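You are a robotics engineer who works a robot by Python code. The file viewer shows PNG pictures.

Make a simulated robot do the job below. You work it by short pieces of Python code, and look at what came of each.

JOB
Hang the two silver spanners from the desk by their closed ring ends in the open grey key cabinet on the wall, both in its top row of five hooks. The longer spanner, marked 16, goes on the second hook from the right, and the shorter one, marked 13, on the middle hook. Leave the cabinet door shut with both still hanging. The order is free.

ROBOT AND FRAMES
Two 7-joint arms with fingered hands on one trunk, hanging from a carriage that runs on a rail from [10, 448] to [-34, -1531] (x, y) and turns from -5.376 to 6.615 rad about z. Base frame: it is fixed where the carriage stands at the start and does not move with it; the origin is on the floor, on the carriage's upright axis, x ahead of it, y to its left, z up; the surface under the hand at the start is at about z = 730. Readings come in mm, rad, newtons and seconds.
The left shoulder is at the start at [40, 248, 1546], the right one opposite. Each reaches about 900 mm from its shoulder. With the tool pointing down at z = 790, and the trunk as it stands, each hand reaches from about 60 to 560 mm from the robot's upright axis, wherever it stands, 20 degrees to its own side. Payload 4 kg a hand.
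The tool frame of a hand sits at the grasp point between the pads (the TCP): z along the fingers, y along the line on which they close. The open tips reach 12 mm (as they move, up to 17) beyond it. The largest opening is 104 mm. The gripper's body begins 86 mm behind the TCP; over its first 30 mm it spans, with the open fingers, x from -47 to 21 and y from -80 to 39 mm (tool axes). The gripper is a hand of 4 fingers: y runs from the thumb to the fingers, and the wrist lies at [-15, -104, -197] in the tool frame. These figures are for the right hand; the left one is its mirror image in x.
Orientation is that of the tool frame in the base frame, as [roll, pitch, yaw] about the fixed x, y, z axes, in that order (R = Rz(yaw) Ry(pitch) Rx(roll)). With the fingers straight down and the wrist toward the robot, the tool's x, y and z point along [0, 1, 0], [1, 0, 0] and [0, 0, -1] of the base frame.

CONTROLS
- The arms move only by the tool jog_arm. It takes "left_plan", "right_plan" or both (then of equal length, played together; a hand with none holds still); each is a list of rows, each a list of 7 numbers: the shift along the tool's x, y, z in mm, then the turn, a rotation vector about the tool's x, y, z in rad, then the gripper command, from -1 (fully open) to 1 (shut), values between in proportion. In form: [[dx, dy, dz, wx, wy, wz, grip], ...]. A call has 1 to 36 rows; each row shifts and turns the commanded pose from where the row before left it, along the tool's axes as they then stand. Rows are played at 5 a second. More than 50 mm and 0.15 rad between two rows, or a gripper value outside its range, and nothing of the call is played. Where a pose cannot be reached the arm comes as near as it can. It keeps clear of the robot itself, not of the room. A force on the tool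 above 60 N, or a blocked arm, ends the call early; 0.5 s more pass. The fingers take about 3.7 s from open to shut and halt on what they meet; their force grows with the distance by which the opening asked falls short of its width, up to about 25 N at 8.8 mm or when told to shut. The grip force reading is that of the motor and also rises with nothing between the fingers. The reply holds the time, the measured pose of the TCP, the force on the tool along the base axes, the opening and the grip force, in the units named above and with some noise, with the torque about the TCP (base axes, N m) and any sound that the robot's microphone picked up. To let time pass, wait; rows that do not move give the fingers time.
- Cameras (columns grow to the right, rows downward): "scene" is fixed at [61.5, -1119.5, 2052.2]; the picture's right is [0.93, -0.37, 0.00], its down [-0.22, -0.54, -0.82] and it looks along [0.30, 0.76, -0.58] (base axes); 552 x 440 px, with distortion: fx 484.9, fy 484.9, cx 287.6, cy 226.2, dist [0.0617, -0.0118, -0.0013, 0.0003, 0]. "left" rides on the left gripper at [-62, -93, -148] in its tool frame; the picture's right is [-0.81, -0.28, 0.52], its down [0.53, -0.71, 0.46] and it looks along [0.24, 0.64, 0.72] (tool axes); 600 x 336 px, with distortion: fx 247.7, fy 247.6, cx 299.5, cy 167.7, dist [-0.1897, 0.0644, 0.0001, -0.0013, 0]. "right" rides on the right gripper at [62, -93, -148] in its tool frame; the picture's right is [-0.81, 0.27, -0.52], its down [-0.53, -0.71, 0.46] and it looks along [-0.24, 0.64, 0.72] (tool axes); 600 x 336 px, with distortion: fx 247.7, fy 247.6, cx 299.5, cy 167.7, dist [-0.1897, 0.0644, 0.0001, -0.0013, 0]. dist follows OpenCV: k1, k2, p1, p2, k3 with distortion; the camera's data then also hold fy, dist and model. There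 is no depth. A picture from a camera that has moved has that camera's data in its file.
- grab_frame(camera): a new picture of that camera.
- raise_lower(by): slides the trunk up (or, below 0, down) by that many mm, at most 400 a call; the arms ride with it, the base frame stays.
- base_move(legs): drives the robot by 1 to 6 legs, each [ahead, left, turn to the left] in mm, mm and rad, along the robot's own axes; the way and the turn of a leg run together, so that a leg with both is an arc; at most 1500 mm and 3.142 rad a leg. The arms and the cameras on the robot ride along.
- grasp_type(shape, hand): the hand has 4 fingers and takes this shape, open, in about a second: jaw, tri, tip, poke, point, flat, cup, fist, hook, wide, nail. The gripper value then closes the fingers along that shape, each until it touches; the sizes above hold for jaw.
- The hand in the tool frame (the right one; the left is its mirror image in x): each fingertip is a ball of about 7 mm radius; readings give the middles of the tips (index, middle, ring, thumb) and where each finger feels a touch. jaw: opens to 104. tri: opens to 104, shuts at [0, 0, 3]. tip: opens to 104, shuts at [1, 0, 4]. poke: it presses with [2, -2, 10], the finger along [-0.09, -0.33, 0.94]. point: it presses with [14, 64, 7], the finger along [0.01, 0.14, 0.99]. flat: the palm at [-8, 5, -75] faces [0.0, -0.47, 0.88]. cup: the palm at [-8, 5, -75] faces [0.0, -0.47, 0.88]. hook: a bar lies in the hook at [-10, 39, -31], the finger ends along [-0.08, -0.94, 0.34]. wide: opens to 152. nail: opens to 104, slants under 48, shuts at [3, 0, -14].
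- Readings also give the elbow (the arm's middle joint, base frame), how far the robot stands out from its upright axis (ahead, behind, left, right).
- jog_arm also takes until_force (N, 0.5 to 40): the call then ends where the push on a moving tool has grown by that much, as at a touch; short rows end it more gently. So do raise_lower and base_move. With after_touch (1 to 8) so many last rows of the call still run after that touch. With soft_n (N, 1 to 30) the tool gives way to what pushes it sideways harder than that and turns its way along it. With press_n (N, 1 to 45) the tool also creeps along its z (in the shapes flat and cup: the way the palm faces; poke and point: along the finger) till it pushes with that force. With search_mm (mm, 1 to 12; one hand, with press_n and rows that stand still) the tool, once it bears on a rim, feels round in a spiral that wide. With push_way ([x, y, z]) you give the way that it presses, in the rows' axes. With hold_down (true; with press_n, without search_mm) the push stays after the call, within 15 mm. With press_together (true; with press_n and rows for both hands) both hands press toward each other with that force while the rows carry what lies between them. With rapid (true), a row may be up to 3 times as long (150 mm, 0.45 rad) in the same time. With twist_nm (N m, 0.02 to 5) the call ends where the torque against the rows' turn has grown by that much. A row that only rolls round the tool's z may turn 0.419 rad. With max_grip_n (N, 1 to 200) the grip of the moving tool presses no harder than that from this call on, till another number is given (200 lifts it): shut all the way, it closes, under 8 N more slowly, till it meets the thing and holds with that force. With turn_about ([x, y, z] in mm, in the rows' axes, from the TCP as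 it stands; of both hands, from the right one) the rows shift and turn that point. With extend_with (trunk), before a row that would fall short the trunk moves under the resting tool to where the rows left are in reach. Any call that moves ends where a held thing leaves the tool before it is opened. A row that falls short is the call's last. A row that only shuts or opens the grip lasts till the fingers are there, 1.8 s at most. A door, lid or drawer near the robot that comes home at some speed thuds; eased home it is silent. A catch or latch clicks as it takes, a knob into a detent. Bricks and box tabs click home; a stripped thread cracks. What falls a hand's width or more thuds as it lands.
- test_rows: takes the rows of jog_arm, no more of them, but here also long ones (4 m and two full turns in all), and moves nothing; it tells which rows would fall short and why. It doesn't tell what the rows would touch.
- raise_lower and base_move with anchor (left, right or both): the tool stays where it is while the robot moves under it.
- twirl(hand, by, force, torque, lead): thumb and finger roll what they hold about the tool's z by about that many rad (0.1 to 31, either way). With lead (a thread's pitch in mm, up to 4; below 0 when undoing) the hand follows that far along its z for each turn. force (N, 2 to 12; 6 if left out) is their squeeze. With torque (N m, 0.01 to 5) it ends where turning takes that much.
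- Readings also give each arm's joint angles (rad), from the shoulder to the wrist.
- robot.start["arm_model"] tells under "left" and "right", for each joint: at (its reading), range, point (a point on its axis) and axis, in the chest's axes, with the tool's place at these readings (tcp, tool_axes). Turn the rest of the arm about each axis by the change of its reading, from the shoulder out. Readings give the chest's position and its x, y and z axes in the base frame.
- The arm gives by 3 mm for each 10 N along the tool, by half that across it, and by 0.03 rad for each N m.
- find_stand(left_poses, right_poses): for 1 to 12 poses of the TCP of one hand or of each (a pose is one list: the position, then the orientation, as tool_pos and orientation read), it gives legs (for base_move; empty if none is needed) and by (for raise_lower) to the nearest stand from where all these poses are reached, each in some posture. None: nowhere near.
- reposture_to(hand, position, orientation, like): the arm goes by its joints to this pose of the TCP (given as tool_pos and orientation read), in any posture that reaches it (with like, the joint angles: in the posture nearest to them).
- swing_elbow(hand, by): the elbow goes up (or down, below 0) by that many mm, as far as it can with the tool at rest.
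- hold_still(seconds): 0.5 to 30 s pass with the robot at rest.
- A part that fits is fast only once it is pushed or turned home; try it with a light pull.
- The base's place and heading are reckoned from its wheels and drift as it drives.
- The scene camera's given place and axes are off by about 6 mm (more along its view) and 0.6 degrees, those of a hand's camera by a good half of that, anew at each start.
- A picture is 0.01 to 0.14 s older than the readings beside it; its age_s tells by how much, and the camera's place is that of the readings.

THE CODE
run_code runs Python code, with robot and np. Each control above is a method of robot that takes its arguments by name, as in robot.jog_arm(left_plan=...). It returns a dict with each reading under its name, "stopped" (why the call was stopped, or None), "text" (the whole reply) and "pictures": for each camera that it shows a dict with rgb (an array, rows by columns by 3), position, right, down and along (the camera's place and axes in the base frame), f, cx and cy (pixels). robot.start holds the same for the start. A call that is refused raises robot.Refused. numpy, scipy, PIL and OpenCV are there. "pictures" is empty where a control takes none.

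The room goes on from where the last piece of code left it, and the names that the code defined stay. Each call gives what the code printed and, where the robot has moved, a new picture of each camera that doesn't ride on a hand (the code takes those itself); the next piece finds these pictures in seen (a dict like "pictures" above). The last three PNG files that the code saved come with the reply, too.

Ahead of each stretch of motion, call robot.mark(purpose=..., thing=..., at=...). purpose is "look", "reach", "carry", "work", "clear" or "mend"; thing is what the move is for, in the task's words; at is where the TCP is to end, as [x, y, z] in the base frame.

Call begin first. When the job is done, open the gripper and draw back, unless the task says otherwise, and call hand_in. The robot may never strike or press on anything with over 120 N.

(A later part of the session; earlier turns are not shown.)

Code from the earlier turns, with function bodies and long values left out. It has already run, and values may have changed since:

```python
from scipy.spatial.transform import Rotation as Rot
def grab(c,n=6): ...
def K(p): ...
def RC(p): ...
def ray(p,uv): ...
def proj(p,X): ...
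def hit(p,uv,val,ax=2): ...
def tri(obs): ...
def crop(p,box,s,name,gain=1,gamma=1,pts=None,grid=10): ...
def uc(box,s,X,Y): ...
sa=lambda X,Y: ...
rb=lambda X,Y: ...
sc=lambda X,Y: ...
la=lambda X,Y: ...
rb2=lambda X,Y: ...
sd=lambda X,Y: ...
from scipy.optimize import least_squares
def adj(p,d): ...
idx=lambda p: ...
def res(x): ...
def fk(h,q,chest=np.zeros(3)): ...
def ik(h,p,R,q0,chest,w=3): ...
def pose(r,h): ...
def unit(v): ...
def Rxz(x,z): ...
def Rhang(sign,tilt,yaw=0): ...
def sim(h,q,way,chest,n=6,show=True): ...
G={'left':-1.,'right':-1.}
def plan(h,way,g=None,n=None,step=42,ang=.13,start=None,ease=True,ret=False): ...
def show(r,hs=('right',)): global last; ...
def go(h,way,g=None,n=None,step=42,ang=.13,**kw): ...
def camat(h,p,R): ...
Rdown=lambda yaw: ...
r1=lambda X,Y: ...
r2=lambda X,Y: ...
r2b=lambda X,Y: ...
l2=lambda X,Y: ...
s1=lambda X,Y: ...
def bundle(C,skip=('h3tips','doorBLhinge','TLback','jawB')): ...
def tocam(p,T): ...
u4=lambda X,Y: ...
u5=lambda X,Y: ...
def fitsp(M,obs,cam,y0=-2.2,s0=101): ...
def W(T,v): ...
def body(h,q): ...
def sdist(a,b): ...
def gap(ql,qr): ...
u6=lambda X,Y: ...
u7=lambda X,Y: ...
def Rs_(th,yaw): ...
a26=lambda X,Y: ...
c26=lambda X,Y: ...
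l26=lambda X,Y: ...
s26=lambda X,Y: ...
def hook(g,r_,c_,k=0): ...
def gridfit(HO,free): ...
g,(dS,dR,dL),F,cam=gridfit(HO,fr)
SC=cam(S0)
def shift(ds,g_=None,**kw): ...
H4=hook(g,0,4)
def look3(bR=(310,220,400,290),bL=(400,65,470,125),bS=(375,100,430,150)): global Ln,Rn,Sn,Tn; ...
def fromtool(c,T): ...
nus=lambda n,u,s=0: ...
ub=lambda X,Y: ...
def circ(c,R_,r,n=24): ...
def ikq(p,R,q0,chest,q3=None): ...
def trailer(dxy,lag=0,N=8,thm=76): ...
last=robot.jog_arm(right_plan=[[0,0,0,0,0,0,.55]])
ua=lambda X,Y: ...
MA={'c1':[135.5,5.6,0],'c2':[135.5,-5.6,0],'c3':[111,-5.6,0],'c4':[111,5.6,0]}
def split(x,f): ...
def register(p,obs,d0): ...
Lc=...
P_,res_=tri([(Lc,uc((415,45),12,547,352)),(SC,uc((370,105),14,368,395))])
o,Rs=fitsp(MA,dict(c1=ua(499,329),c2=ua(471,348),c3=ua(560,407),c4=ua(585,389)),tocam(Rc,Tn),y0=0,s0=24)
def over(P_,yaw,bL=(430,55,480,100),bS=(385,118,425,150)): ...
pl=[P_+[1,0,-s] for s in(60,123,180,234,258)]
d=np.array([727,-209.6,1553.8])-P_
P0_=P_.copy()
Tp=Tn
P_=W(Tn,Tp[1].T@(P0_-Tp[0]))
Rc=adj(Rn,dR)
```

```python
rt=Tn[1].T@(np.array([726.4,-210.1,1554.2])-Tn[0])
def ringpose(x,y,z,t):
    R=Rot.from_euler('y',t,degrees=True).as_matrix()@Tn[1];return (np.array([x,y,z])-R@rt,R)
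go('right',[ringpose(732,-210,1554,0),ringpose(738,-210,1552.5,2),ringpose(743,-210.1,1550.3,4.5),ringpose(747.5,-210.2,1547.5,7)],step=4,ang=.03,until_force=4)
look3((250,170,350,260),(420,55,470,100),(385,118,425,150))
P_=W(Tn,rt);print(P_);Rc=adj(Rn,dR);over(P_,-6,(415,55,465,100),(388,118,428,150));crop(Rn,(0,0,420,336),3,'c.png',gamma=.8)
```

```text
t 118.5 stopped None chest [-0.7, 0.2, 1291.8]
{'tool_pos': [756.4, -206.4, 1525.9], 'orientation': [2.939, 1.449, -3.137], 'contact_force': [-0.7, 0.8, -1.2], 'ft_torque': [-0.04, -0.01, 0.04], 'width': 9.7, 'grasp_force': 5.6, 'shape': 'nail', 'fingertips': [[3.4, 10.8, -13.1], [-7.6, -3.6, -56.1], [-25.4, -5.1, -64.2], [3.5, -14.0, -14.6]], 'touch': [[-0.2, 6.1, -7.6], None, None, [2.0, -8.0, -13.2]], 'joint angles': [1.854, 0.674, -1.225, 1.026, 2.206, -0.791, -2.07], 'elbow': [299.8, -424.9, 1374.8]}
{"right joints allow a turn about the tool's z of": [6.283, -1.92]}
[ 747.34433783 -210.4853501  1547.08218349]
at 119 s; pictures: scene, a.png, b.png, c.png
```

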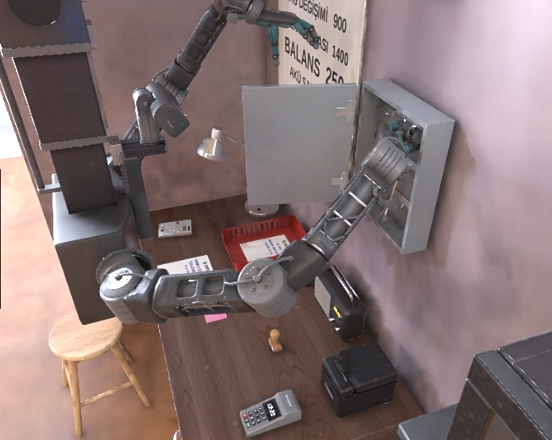

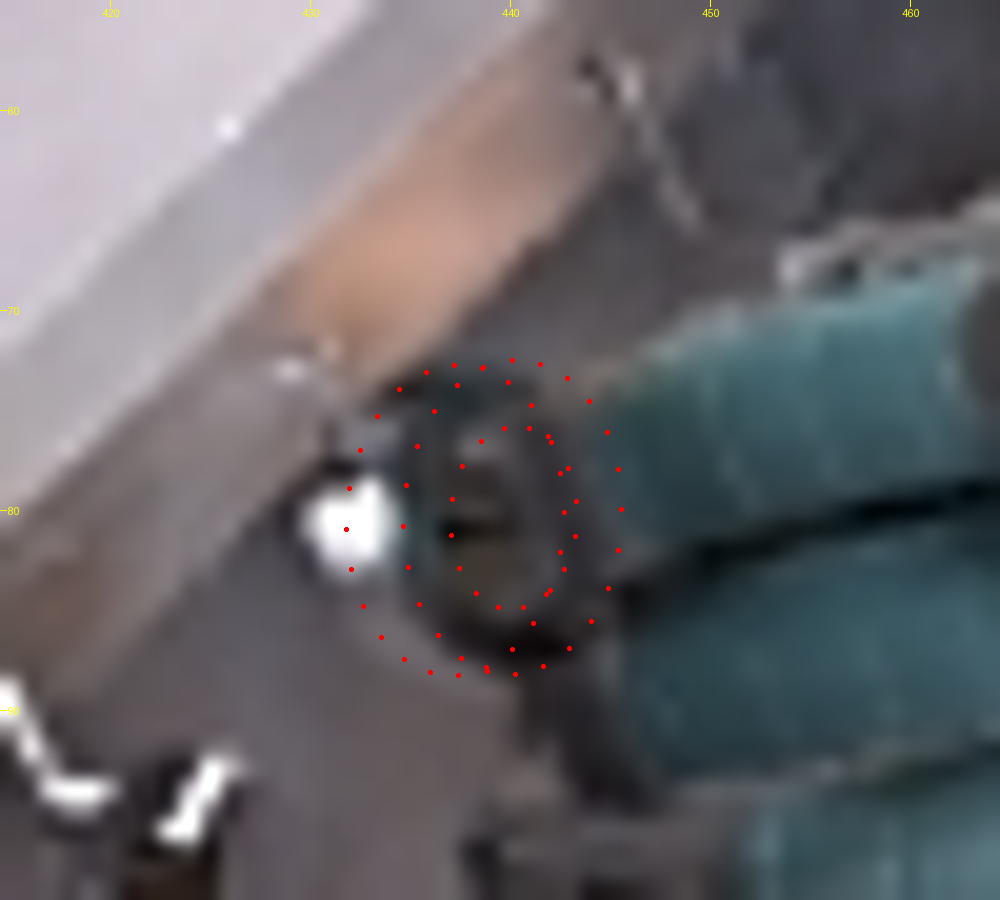

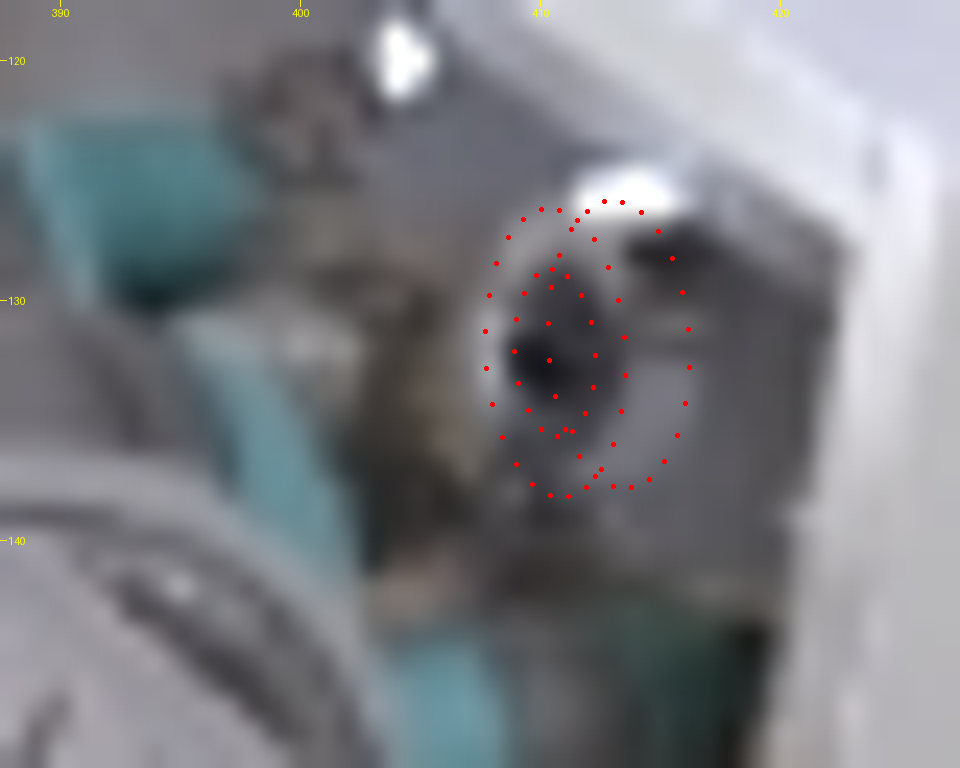

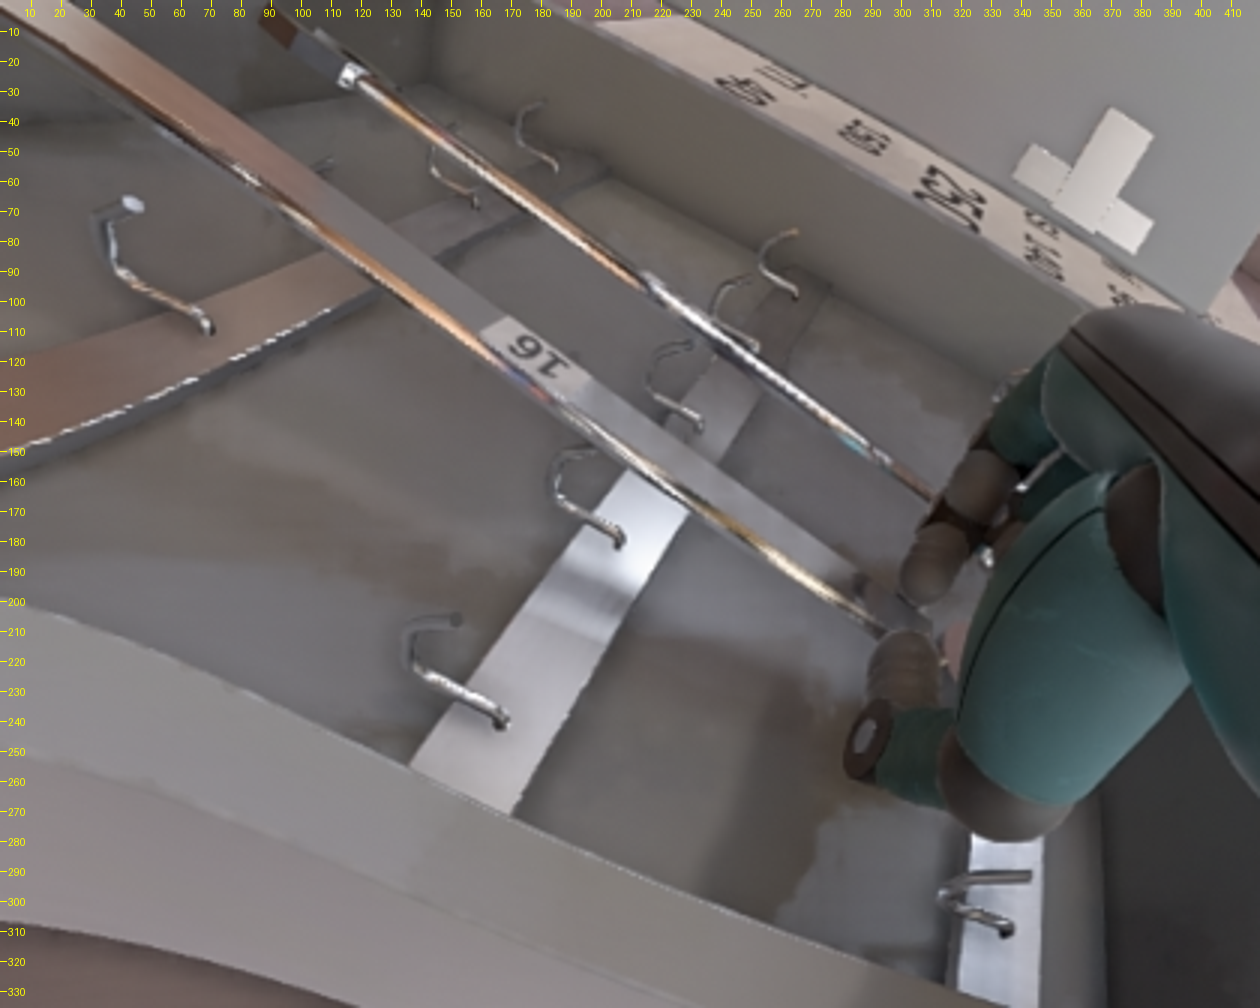

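```python
shift([[0,0,-3],[0,0,-2.8]])
robot.mark(purpose='clear',thing='longer spanner, marked 16',at=[670,-220,1490])
R=pose(last,'right')[1]
rows=[[0,0,0,0,0,0,.5]]+[[float(v) for v in np.r_[R.T@np.array(d,float),0,0,0,.5]] for d in[[-8,0,-1],[-22,0,-3],[-34,-8,-12],[-22,-6,-14]]]
r=show(robot.jog_arm(right_plan=rows));G['right']=.5
look3()
crop(Rn,(0,0,420,336),3,'a.png',gamma=.8);crop(Ln,(395,50,515,180),8,'b.png',gain=1.6);crop(Sn,(355,100,435,235),7,'c.png')
```

```text
t 119.2 stopped None chest [-0.8, 0.2, 1291.8]
{'tool_pos': [757.2, -206.1, 1521.4], 'orientation': [2.925, 1.449, 3.132], 'contact_force': [-3.0, 0.4, 0.9], 'ft_torque': [0.01, 0.02, -0.03], 'width': 9.8, 'grasp_force': 5.2, 'shape': 'nail', 'fingertips': [[3.4, 10.8, -13.1], [-7.6, -3.6, -56.1], [-25.4, -5.1, -64.2], [3.2, -14.0, -16.2]], 'touch': [[0.5, 6.4, -7.9], None, None, [3.0, -8.0, -14.2]], 'joint angles': [1.841, 0.682, -1.222, 1.042, 2.203, -0.78, -2.072], 'elbow': [296.2, -432.4, 1374.3]}
{"right joints allow a turn about the tool's z of": [6.283, -1.92]}
t 121.3 stopped None chest [0.1, 0.1, 1290.4]
{'tool_pos': [672.7, -220.5, 1489.9], 'orientation': [2.953, 1.452, -3.126], 'contact_force': [0.1, 0.6, -0.2], 'ft_torque': [0.04, -0.02, 0.0], 'width': 25.8, 'grasp_force': 0.0, 'shape': 'nail', 'fingertips': [[1.8, 19.1, -13.7], [-9.9, -4.7, -46.9], [-25.0, -6.7, -55.1], [3.2, -21.2, -15.0]], 'joint angles': [1.826, 1.0, -1.279, 1.529, 2.162, -0.642, -1.88], 'elbow': [231.1, -506.8, 1348.2]}
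{"right joints allow a turn about the tool's z of": [1.745, -3.316]}
at 121 s; pictures: scene, a.png, b.png, c.png
```

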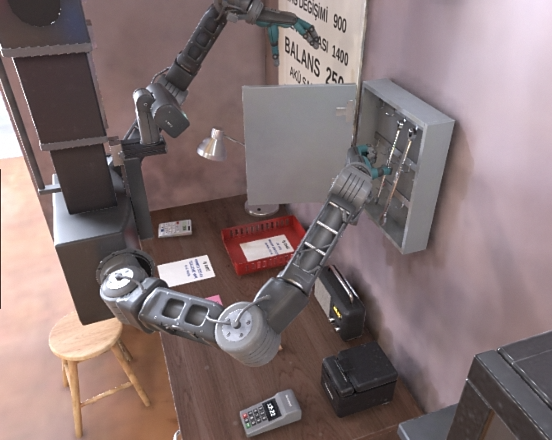

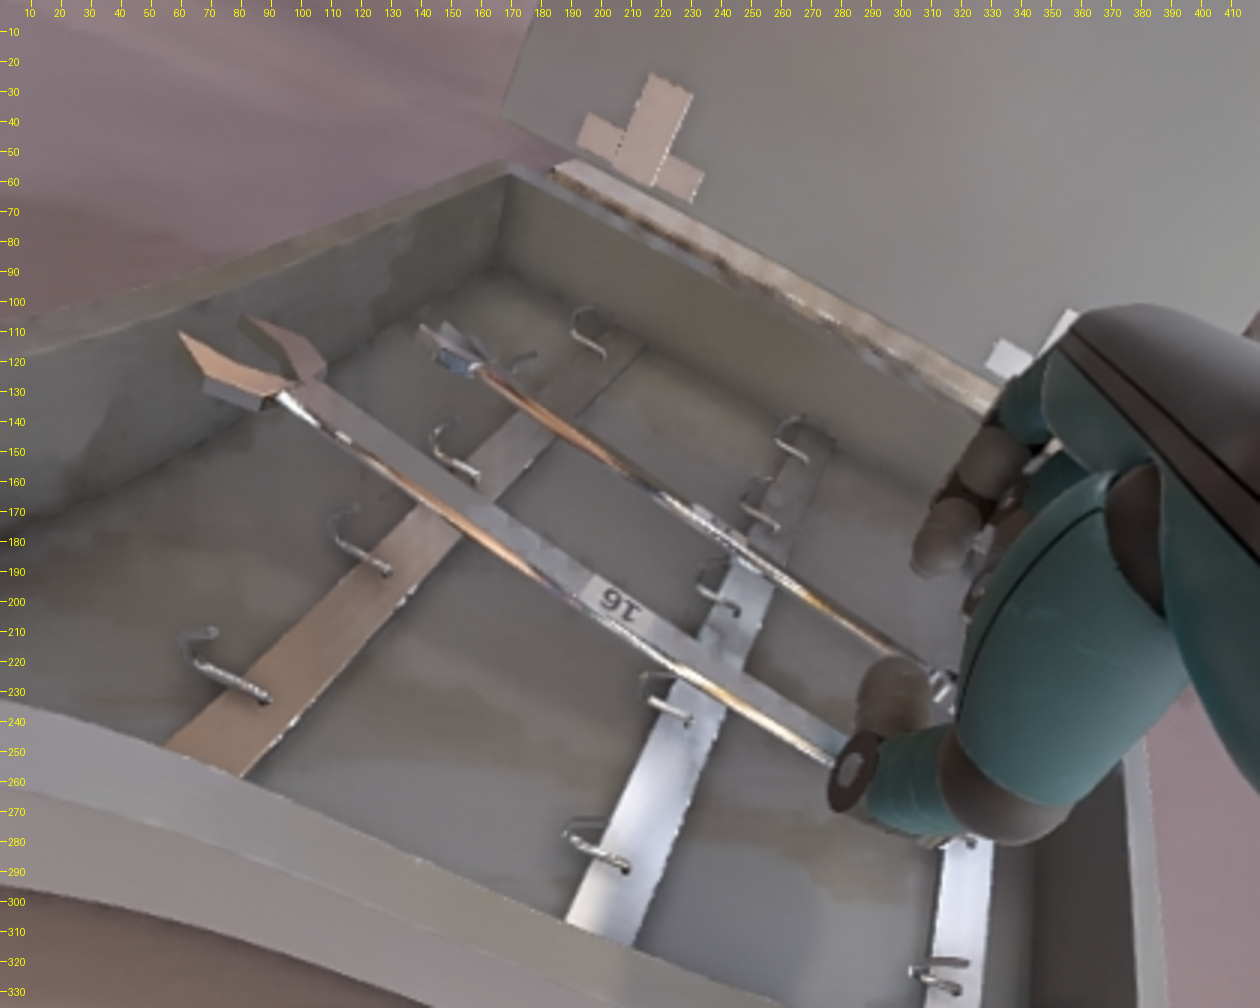

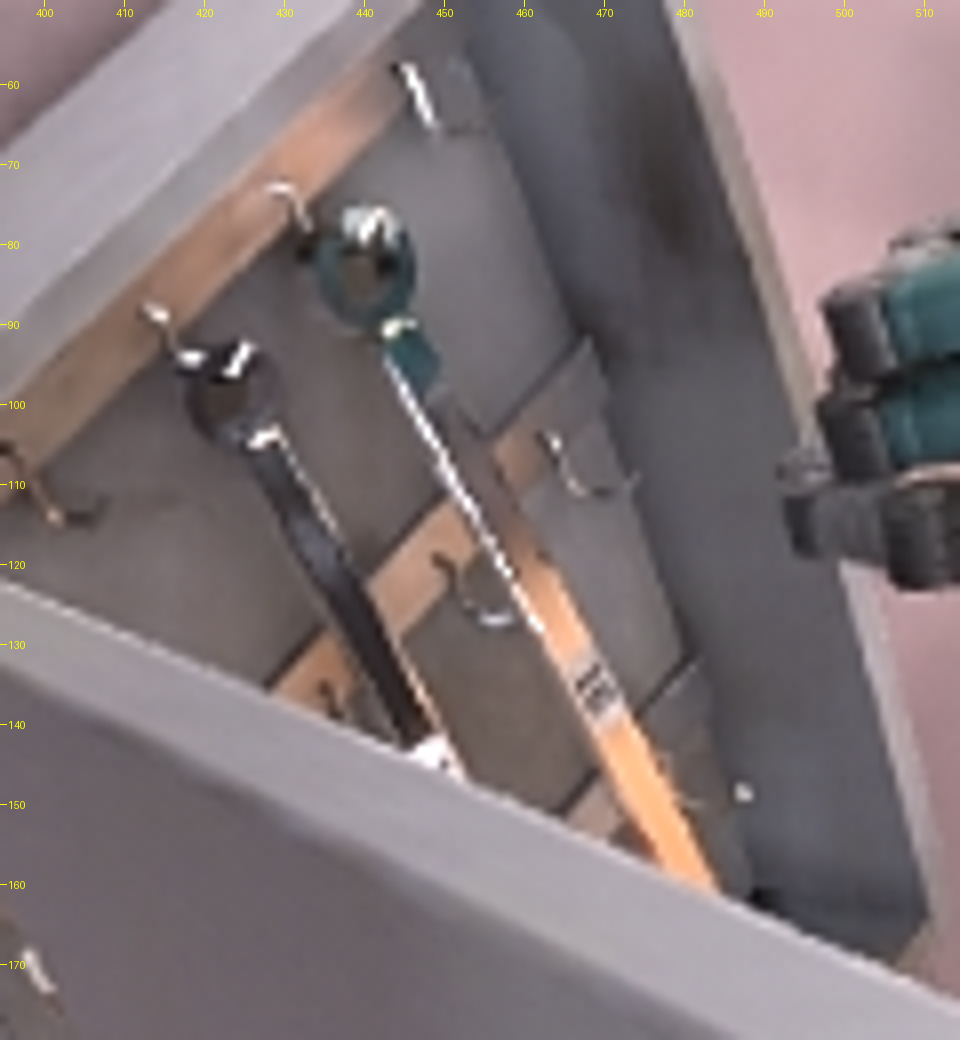

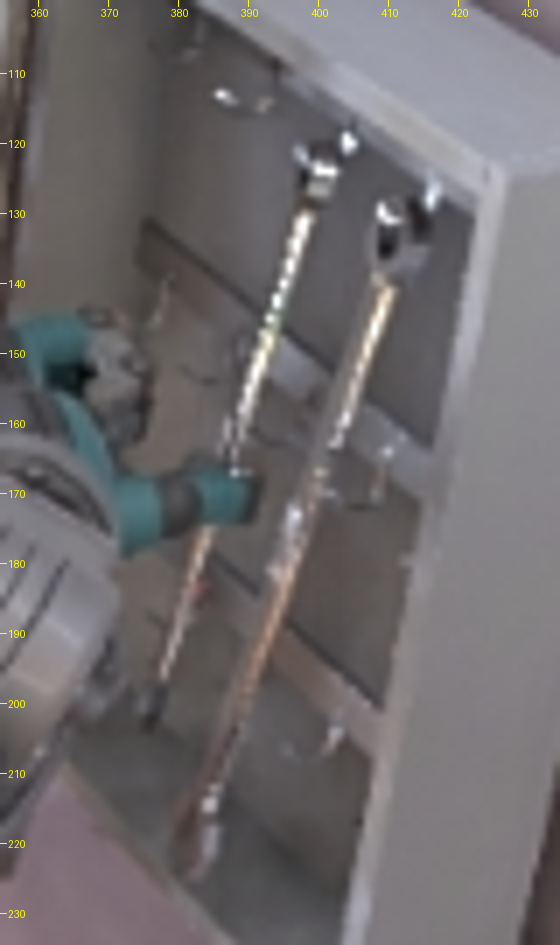

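```python
Rc=register(Rn,[((0,5,1),ua(957,989)),((0,5,0),ua(963,963)),((1,5,1),ua(626,868)),((1,5,0),ua(598,822)),((1,4,1),ua(689,721)),((2,5,0),ua(212,633)),((2,5,1),ua(265,699)),((2,4,1),ua(388,573)),((2,3,1),ua(477,480)),((2,1,1),ua(604,357)),((1,1,1),ua(808,461))],dR)
print('label',tri([(Rc,ua(618,604)),(Lc,uc((395,50),8,593,688)),(SC,uc((355,100),7,288,540))]))
print('ring',tri([(Lc,uc((395,50),8,366,265)),(SC,uc((355,100),7,388,240))]))
MA2={'lab':[123.3,0,0],'jawV':[234,0,0],'jt1':[260,8.5,0],'jt2':[260,-8.5,0]}
ring=tri([(Lc,uc((395,50),8,366,265)),(SC,uc((355,100),7,388,240))])[0]
def onsphere(c,uv,o_,L):
    a,d=ray(c,uv);b=d@(a-o_);D=b*b-((a-o_)@(a-o_)-L*L);return (a+d*(-b+np.sqrt(D))).round(1)
print('A',[onsphere(Rc,ua(*u),ring,L) for u,L in[((298,381),234),((246,315),260),((178,331),260)]])
print('A scene',tri([(Rc,ua(212,323)),(SC,uc((355,100),7,181,870))]),tri([(Rc,ua(298,381)),(SC,uc((355,100),7,196,808))]))
print('B',tri([(Rc,ua(432,323)),(SC,uc((355,100),7,147,727))]),tri([(Rc,ua(718,526)),(Lc,uc((395,50),8,438,765))]))
```

```text
reg [ 1.556   0.3306 -0.7253 -0.0008 -0.0003  0.0002] [-1.1  0.9  1.2 -1.  -0.4 -0.3  4.  -0.3 -0.2  1.1 -0.3  0.1 -0.1  0.  -0.5  0.   0.5  0.3  1.1 -0.6 -0.6  0.2]
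label (array([ 728.3, -204.6, 1422. ]), [1.8, 1.3, 2.6])
ring (array([ 747.6, -208.9, 1542.8]), [0.6, 0.6])
A [array([ 704.6, -205.4, 1312.8]), array([ 701.6, -195.1, 1287.3]), array([ 696.6, -215.1, 1287.9])]
A scene (array([ 707.5, -198.3, 1278.4]), [0.6, 0.6]) (array([ 705.7, -204.5, 1311.7]), [0.2, 0.2])
B (array([ 718.2, -144.4, 1311. ]), [1.5, 1.5]) (array([ 733.8, -152.9, 1436.9]), [2.1, 2.1])
at 121 s; pictures: none, as the robot has not moved
```

```python
robot.mark(purpose='work',thing='longer spanner, marked 16',at=[732,-181,1377])
go('right',[([690,-208,1410],None),([712,-203,1378],None)],step=28)
go('right',[([731,-202.5,1377],None),([732,-194,1377],None),([732,-181,1377],None)],step=6)
look3()
crop(Rn,(0,0,500,336),2,'a.png',gamma=.8,grid=20);crop(Ln,(395,50,515,180),8,'b.png',gain=1.6);crop(Sn,(355,100,435,235),7,'c.png')
```

```text
t 122.8 stopped None chest [-0.0, 0.1, 1290.3]
{'tool_pos': [712.7, -202.6, 1378.4], 'orientation': [2.953, 1.448, -3.125], 'contact_force': [0.2, 0.5, 0.0], 'ft_torque': [0.0, 0.01, 0.0], 'width': 25.8, 'grasp_force': 0.0, 'shape': 'nail', 'fingertips': [[1.8, 19.1, -13.7], [-9.9, -4.7, -46.9], [-25.0, -6.7, -55.1], [3.2, -21.2, -15.0]], 'joint angles': [1.59, 0.972, -1.265, 1.543, 2.206, -0.489, -2.079], 'elbow': [248.1, -504.6, 1301.4]}
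{"right joints allow a turn about the tool's z of": [3.142, -3.665]}
t 124.7 stopped None chest [-0.0, 0.2, 1290.4]
{'tool_pos': [731.1, -180.3, 1376.4], 'orientation': [2.953, 1.448, -3.125], 'contact_force': [0.6, -0.1, -0.7], 'ft_torque': [0.04, -0.01, 0.03], 'width': 25.8, 'grasp_force': 0.0, 'shape': 'nail', 'fingertips': [[1.8, 19.1, -13.7], [-9.9, -4.7, -46.9], [-25.0, -6.7, -55.1], [3.2, -21.2, -15.0]], 'joint angles': [1.613, 0.894, -1.302, 1.475, 2.201, -0.468, -2.084], 'elbow': [265.5, -484.5, 1306.8]}
{"right joints allow a turn about the tool's z of": [3.142, -3.665]}
at 125 s; pictures: scene, a.png, b.png, c.png
```

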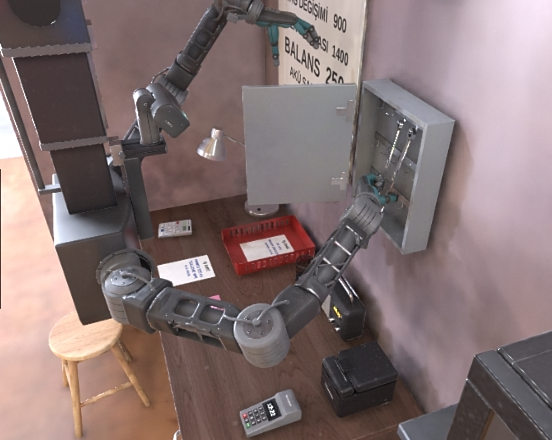

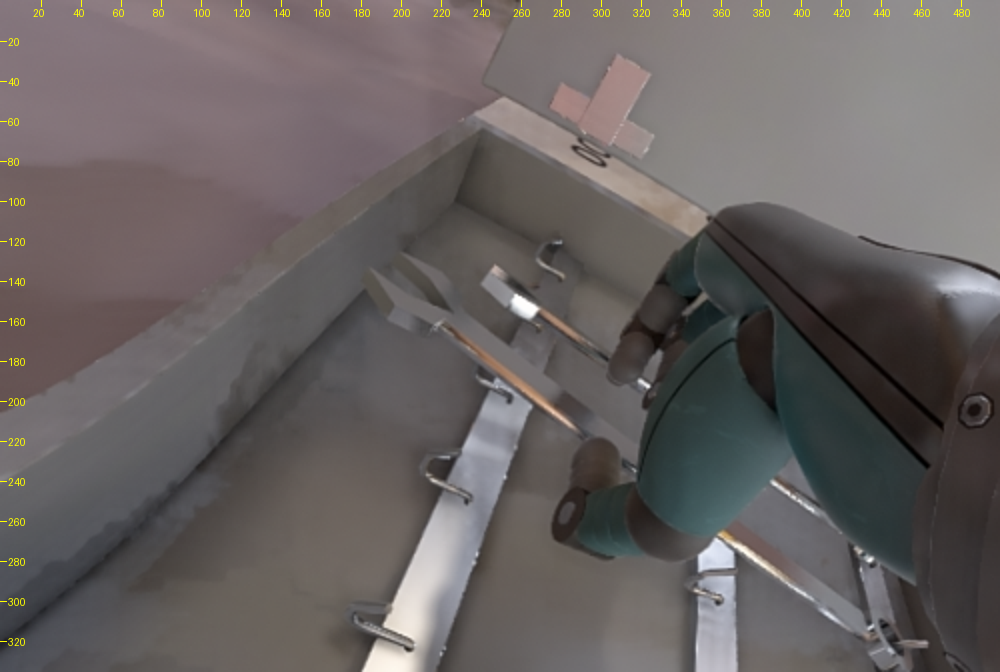

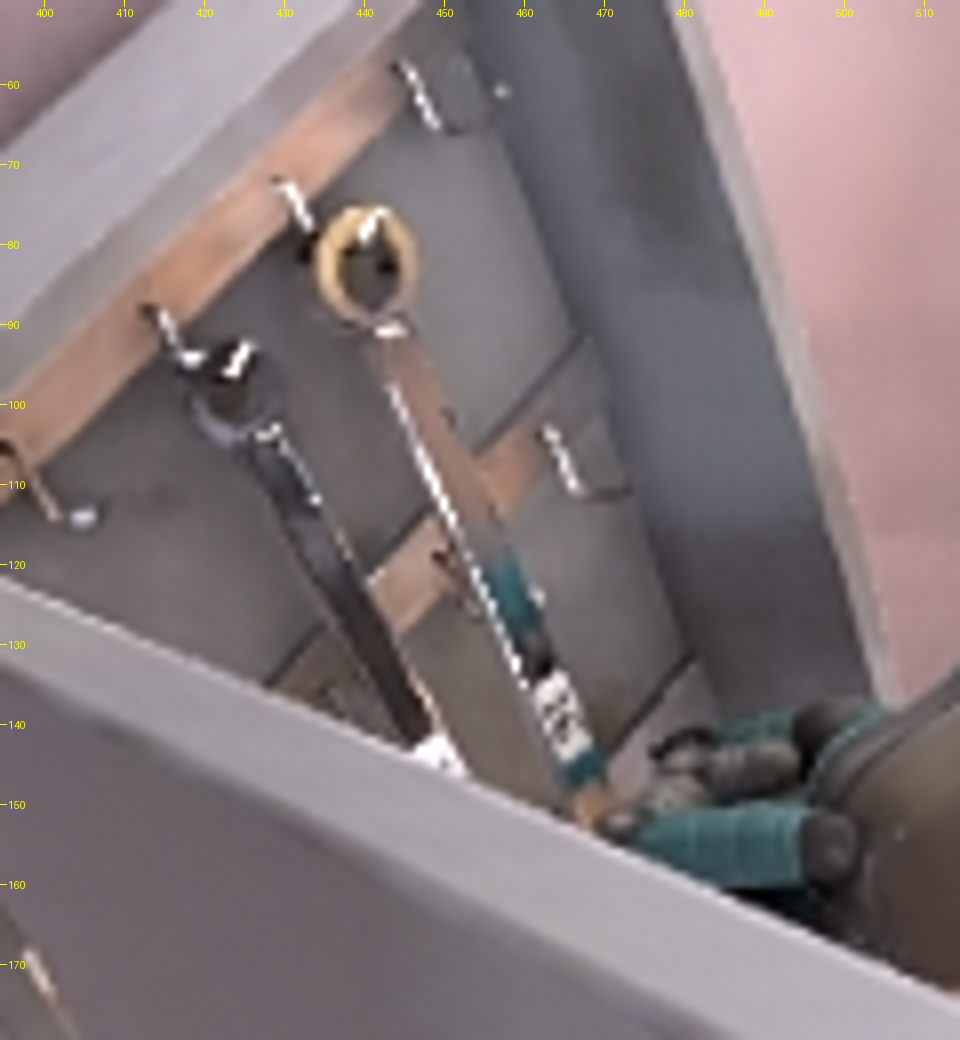

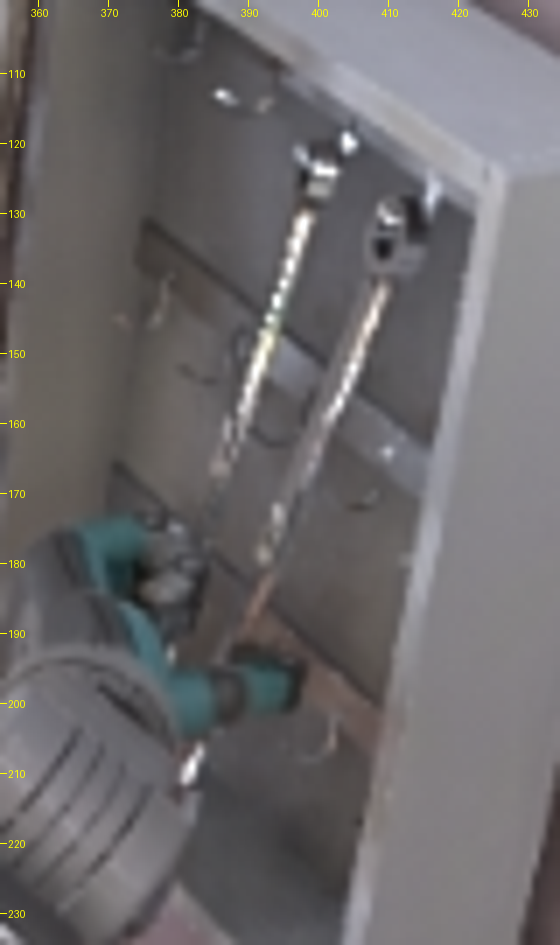

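```python
u2=lambda X,Y:uc((0,0),2,X,Y)
Rc=register(Rn,[((1,5,1),u2(719,599)),((1,5,0),u2(732,571)),((2,5,0),u2(387,607)),((2,5,1),u2(410,645)),((2,4,1),u2(469,499)),((2,4,0),u2(454,455)),((2,3,1),u2(509,400)),((2,1,1),u2(562,279))],dR)
lab=tri([(Lc,uc((395,50),8,560,716)),(SC,uc((355,100),7,270,535))]);print('label',lab)
ring=tri([(Lc,uc((395,50),8,366,265)),(SC,uc((355,100),7,386,240))])[0];print(ring)
print('A',[onsphere(Rc,u2(*u),ring,L) for u,L in[((447,311),234),((399,250),260),((368,267),260)]])
print(tri([(Rc,u2(441,324)),(SC,uc((355,100),7,190,775))]))
crop(Rn,(170,110,340,260),7,'a.png',gamma=.75);crop(Rn,(340,220,480,336),8,'b.png',gamma=.75)
```

```text
reg [ 0.9856 -0.3491 -3.1962 -0.0049 -0.0001  0.0124] [ -3.1 137.2   1.5 147.1   0.3  -0.5   1.3  -2.3  -1.3   0.5   2.   -1.5  -1.1   0.1  -3.6  -0.1]
label (array([ 729.2, -193.2, 1421.4]), [0.6, 0.6])
[ 747.1 -208.5 1542.9]
code80:8: RuntimeWarning: invalid value encountered in sqrt
  a,d=ray(c,uv);b=d@(a-o_);D=b*b-((a-o_)@(a-o_)-L*L);return (a+d*(-b+np.sqrt(D))).round(1)
A [array([nan, nan, nan]), array([ 700.3, -176.5, 1289.2]), array([ 693.9, -197.3, 1288.6])]
(array([ 715.4, -183.2, 1311.3]), [0.3, 0.3])
at 125 s; pictures: a.png, b.png
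```

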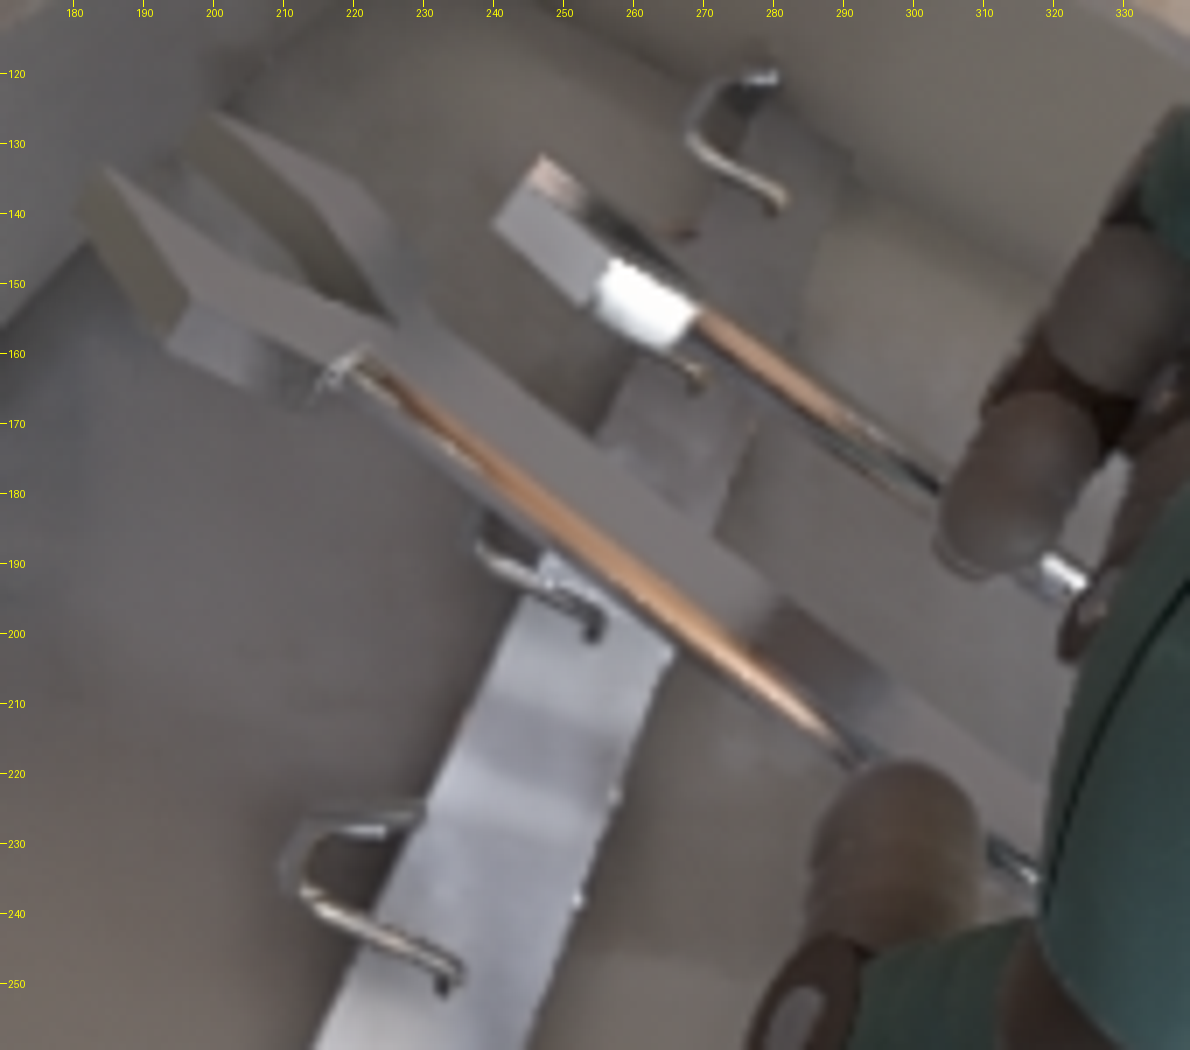

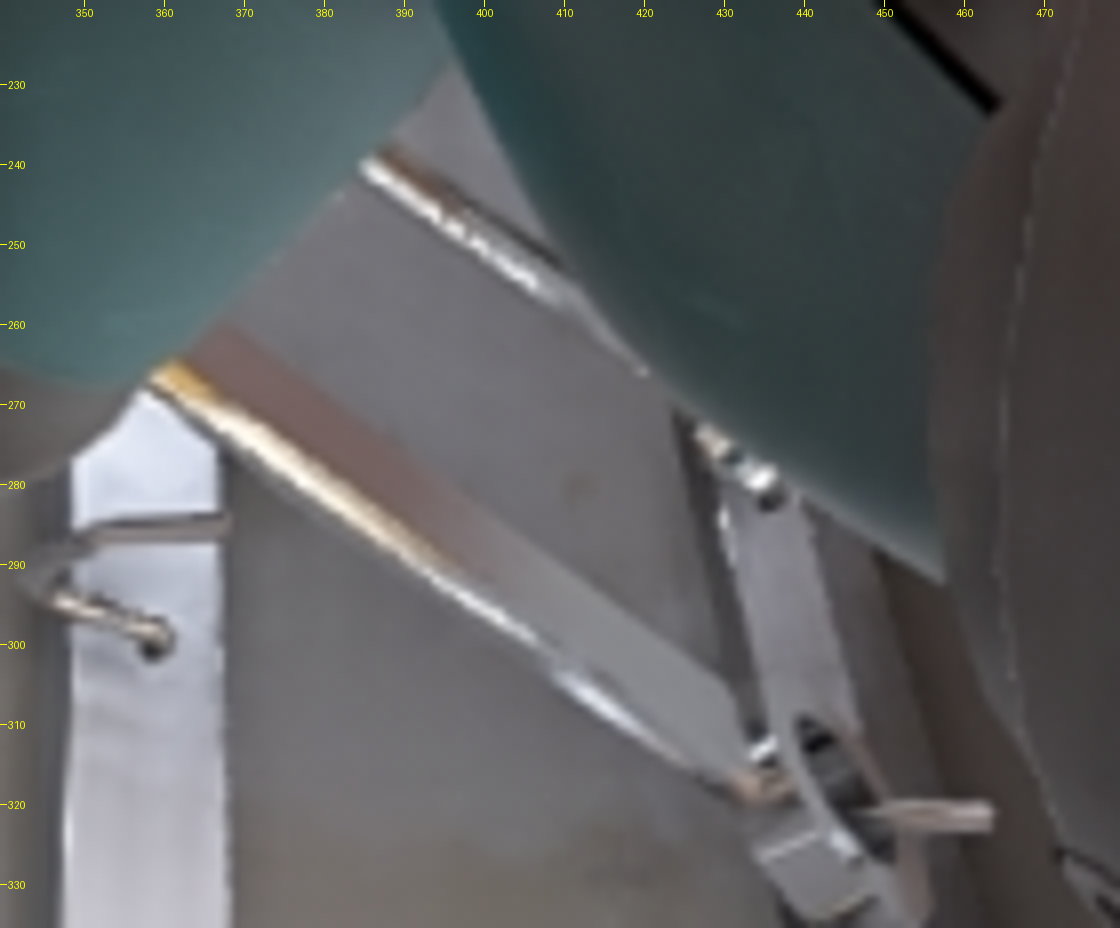

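```python
robot.mark(purpose='work',thing='longer spanner, marked 16',at=[746,-192,1377])
shift([[4,0,0],[5,-1,0],[4,-3,0],[2,-4,0],[0,-4,0]])
look3()
crop(Rn,(0,0,500,336),2,'a.png',gamma=.8,grid=20);crop(Ln,(395,50,515,180),8,'b.png',gain=1.6);crop(Sn,(355,100,435,235),7,'c.png')
```

```text
t 126.0 stopped None chest [-0.1, 0.0, 1290.4]
{'tool_pos': [744.9, -192.3, 1375.7], 'orientation': [2.953, 1.448, -3.125], 'contact_force': [-1.0, 0.4, 0.3], 'ft_torque': [0.02, 0.02, -0.02], 'width': 26.0, 'grasp_force': 0.1, 'shape': 'nail', 'fingertips': [[1.8, 19.1, -13.7], [-9.9, -4.7, -46.9], [-25.0, -6.7, -55.1], [3.2, -21.2, -15.0]], 'joint angles': [1.583, 0.867, -1.257, 1.405, 2.227, -0.513, -2.143], 'elbow': [270.6, -475.0, 1301.8]}
{"right joints allow a turn about the tool's z of": [2.793, -3.665]}
at 126 s; pictures: scene, a.png, b.png, c.png
```

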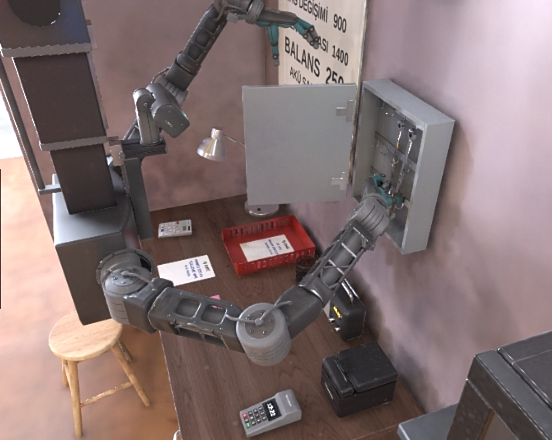

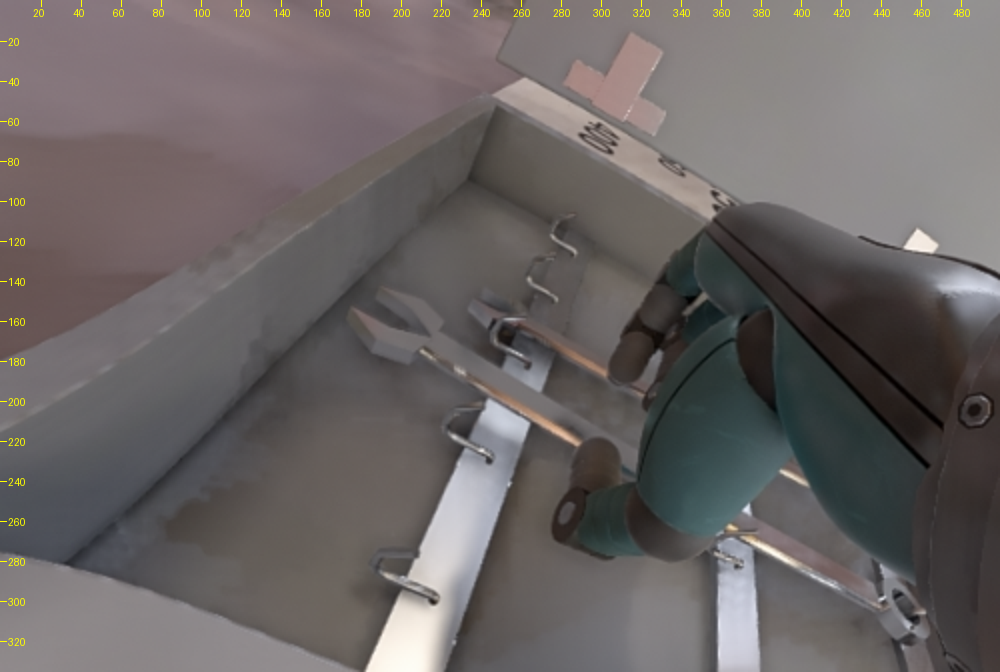

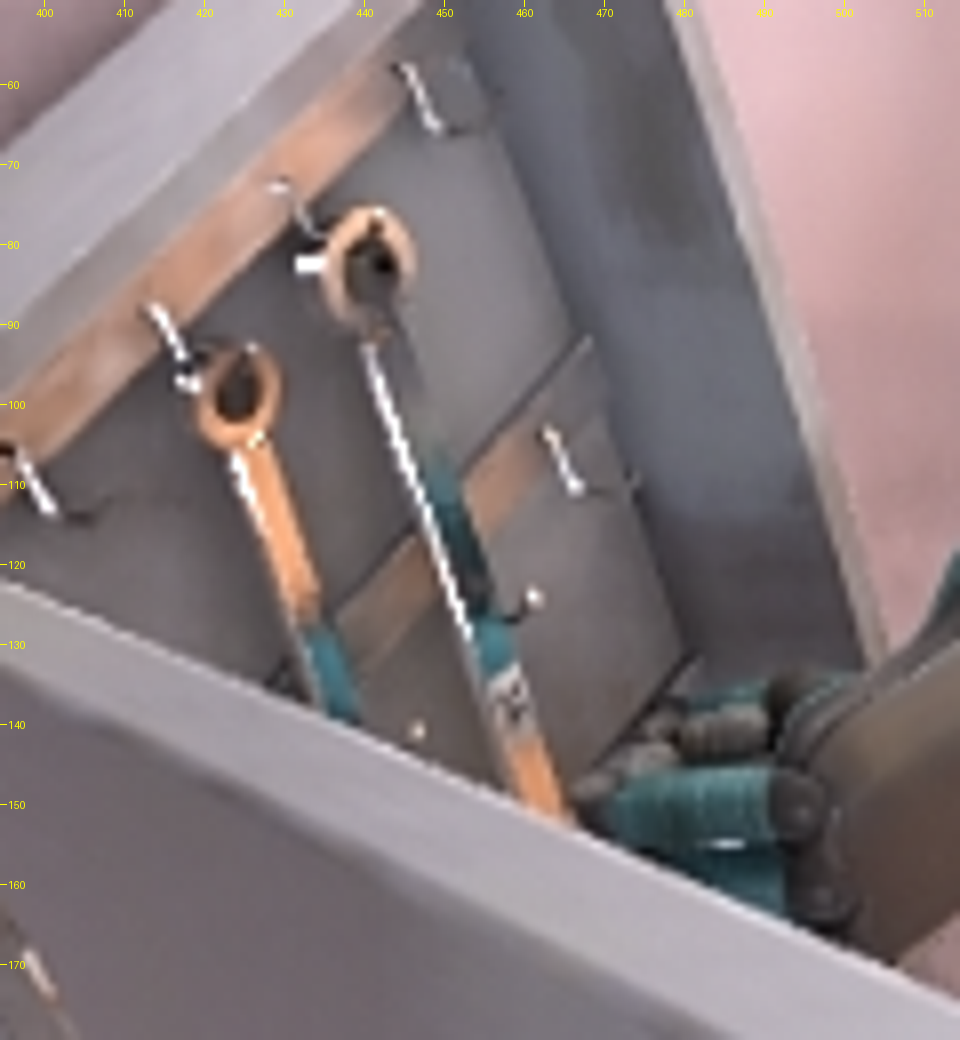

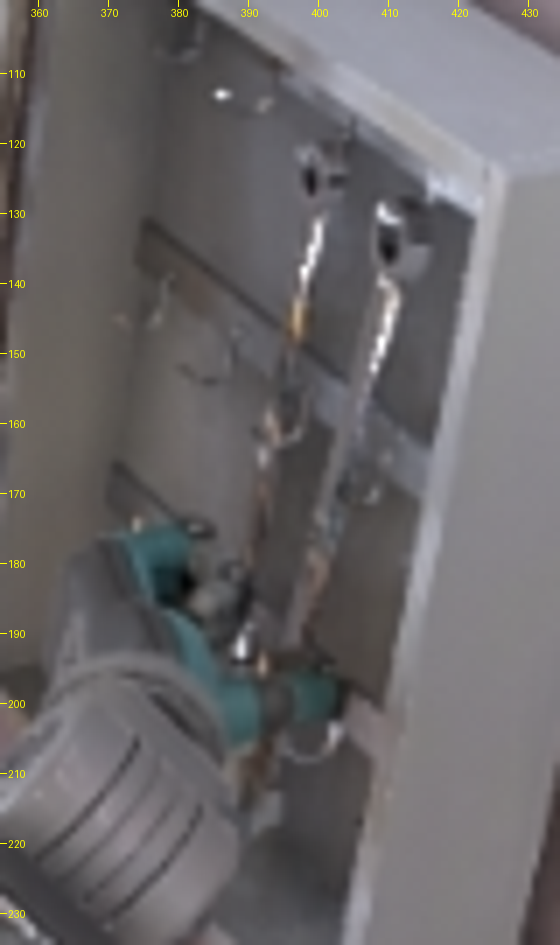

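```python
piv=np.array([701.,-2.]);ch=np.array(last['chest position'])
tips=np.array([[-6,7,4],[11,7,4],[27,8,0],[0,-8,3],[-6,18,-15],[11,18,-15],[28,19,-18]],float)
def doorpose(a,off=0,r=195,z=1460):
    s_=(a-163.4)/105.4;a=np.radians(a);u=np.array([np.cos(a),np.sin(a),0]);n=np.array([-np.sin(a),np.cos(a),0])
    R=Rhang(-1,20,-72+40*s_);k=np.argmax(tips@R.T@n);ext=(R@tips[k])@n+7
    return np.r_[piv,z]+u*r+n*(3-ext-off),R
wayD=[doorpose(a) for a in np.linspace(163.4,268.8,8)]
qL=sim('left',np.array(last['left_joint angles']),[doorpose(163.4,35)]+wayD,ch)
pR=np.array([575,-385,1370.]);RR=Rs_(80,180)
wayR=[([715,-196,1376],None),([640,-260,1374],None),(pR,RR)]
qR=sim('right',np.array(last['right_joint angles']),wayR,ch);print(gap(qL,qR))
print(robot.test_rows(left_plan=plan('left',[doorpose(163.4,35)]+wayD,g=.9))['text'])
print([hit(Lc,u,1610).round(1) for u in[l2(228,677)[1],l2(283,644)[1],l2(905,1018)[1],l2(1108,1000)[1]]])
```

```text
[ 527.   98. 1460.] turn 1.32 q [ 1.8   1.05 -1.15  2.07 -1.84  0.92 -1.14] err 0.0 elbow [ 217.  516. 1344.] wrist [ 369.  247. 1513.]
[ 517.   64. 1460.] turn 0.0 q [ 1.82  0.98 -1.17  2.1  -1.92  0.97 -1.03] err 0.0 elbow [ 235.  502. 1352.] wrist [ 359.  213. 1513.]
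[ 506.   13. 1460.] turn 0.1 q [ 1.88  0.81 -1.21  2.13 -2.11  1.15 -0.77] err 0.0 elbow [ 269.  464. 1375.] wrist [ 334.  146. 1513.]
[ 509.  -39. 1460.] turn 0.1 q [ 1.94  0.61 -1.27  2.06 -2.23  1.31 -0.6 ] err 0.0 elbow [ 301.  409. 1400.] wrist [ 325.   76. 1513.]
[ 525.  -87. 1460.] turn 0.1 q [ 1.98  0.4  -1.33  1.92 -2.31  1.42 -0.5 ] err 0.0 elbow [ 322.  348. 1420.] wrist [ 330.    8. 1513.]
[ 553. -129. 1460.] turn 0.1 q [ 2.01  0.22 -1.38  1.73 -2.37  1.48 -0.45] err 0.0 elbow [ 331.  289. 1432.] wrist [ 349.  -53. 1513.]
[ 590. -163. 1460.] turn 0.1 q [ 2.02  0.05 -1.43  1.48 -2.4   1.49 -0.44] err 0.0 elbow [ 331.  233. 1435.] wrist [ 380. -108. 1513.]
[ 635. -186. 1460.] turn 0.1 q [ 2.02 -0.12 -1.47  1.18 -2.43  1.46 -0.46] err 0.0 elbow [ 325.  178. 1432.] wrist [ 420. -152. 1513.]
[ 684. -197. 1460.] turn 0.1 q [ 2.01 -0.32 -1.5   0.79 -2.44  1.37 -0.53] err 0.0 elbow [ 308.  116. 1420.] wrist [ 467. -184. 1513.]
Traceback (most recent call last):
  File "code84", line 12, in <module>
    qR=sim('right',np.array(last['right_joint angles']),wayR,ch);print(gap(qL,qR))
  File "code6", line 25, in sim
    rv=Rot.from_matrix(R0_.T@R1).as_rotvec();em=0
                       ~~~~~^~~
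ValueError: matmul: Input operand 1 does not have enough dimensions (has 0, gufunc core with signature (n?,k),(k,m?)->(n?,m?) requires 1)
at 126 s; pictures: none, as the robot has not moved
```

```python
tips=np.r_[tips,[[-8,35,-31],[10,38,-28],[27,35,-33]]]
def doorpose(a,off=0,r=185,z=1460):
    s_=(a-163.4)/105.4;a=np.radians(a);u=np.array([np.cos(a),np.sin(a),0]);n=np.array([-np.sin(a),np.cos(a),0])
    R=Rhang(-1,15,-72+35*s_);k=np.argmax(tips@R.T@n);ext=(R@tips[k])@n+7
    return np.r_[piv,z]+u*r+n*(3-ext-off),R
wayD=[doorpose(a) for a in np.linspace(163.4,268.8,8)]
qL=sim('left',np.array(last['left_joint angles']),[doorpose(163.4,35)]+wayD,ch,show=False);print(qL)
R=pose(last,'right')[1]
wayR=[([712,-195,1376],R),([640,-260,1374],R),(pR,RR)]
qR=sim('right',np.array(last['right_joint angles']),wayR,ch);print(gap(qL,qR))
print(robot.test_rows(left_plan=plan('left',[doorpose(163.4,35)]+wayD+[doorpose(272)],g=.9))['text'])
print([hit(Lc,u,1610).round(1) for u in[l2(228,677)[1],l2(283,644)[1],l2(905,1018)[1],l2(1108,1000)[1]]])
```

```text
[ 1.93934353 -0.1798061  -1.44719262  1.01346007 -2.57597624  1.33081567 -0.45896397]
[ 712 -195 1376] turn 0.0 q [ 1.6   0.97 -1.29  1.55  2.2  -0.47 -2.06] err 0.0 elbow [ 248. -499. 1305.] wrist [ 543. -337. 1412.]
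[ 640 -260 1374] turn 0.0 q [ 1.54  1.25 -1.21  1.78  2.32 -0.51 -2.12] err 0.0 elbow [ 170. -547. 1297.] wrist [ 471. -402. 1410.]
[ 575. -385. 1370.] turn 0.21 q [ 1.56  1.59 -1.21  1.92  2.29 -0.56 -2.03] err 0.0 elbow [  62. -573. 1301.] wrist [ 383. -489. 1419.]
[(149, 'wrist', 'palm'), (155, 'fore', 'palm'), (164, 'palm', 'palm')]
every row is in reach
left fingertips at the last pose, as now bent (base frame): [[732.0, -143.0, 1464.0], [729.0, -140.0, 1448.0], [723.0, -134.0, 1432.0], [661.0, -236.0, 1459.0]]
[array([ 695.5,   -6.5, 1610. ]), array([ 688.5,  -18.3, 1610. ]), array([ 519.6,   43.8, 1610. ]), array([ 502.3,   35.4, 1610. ])]
at 126 s; pictures: scene
```

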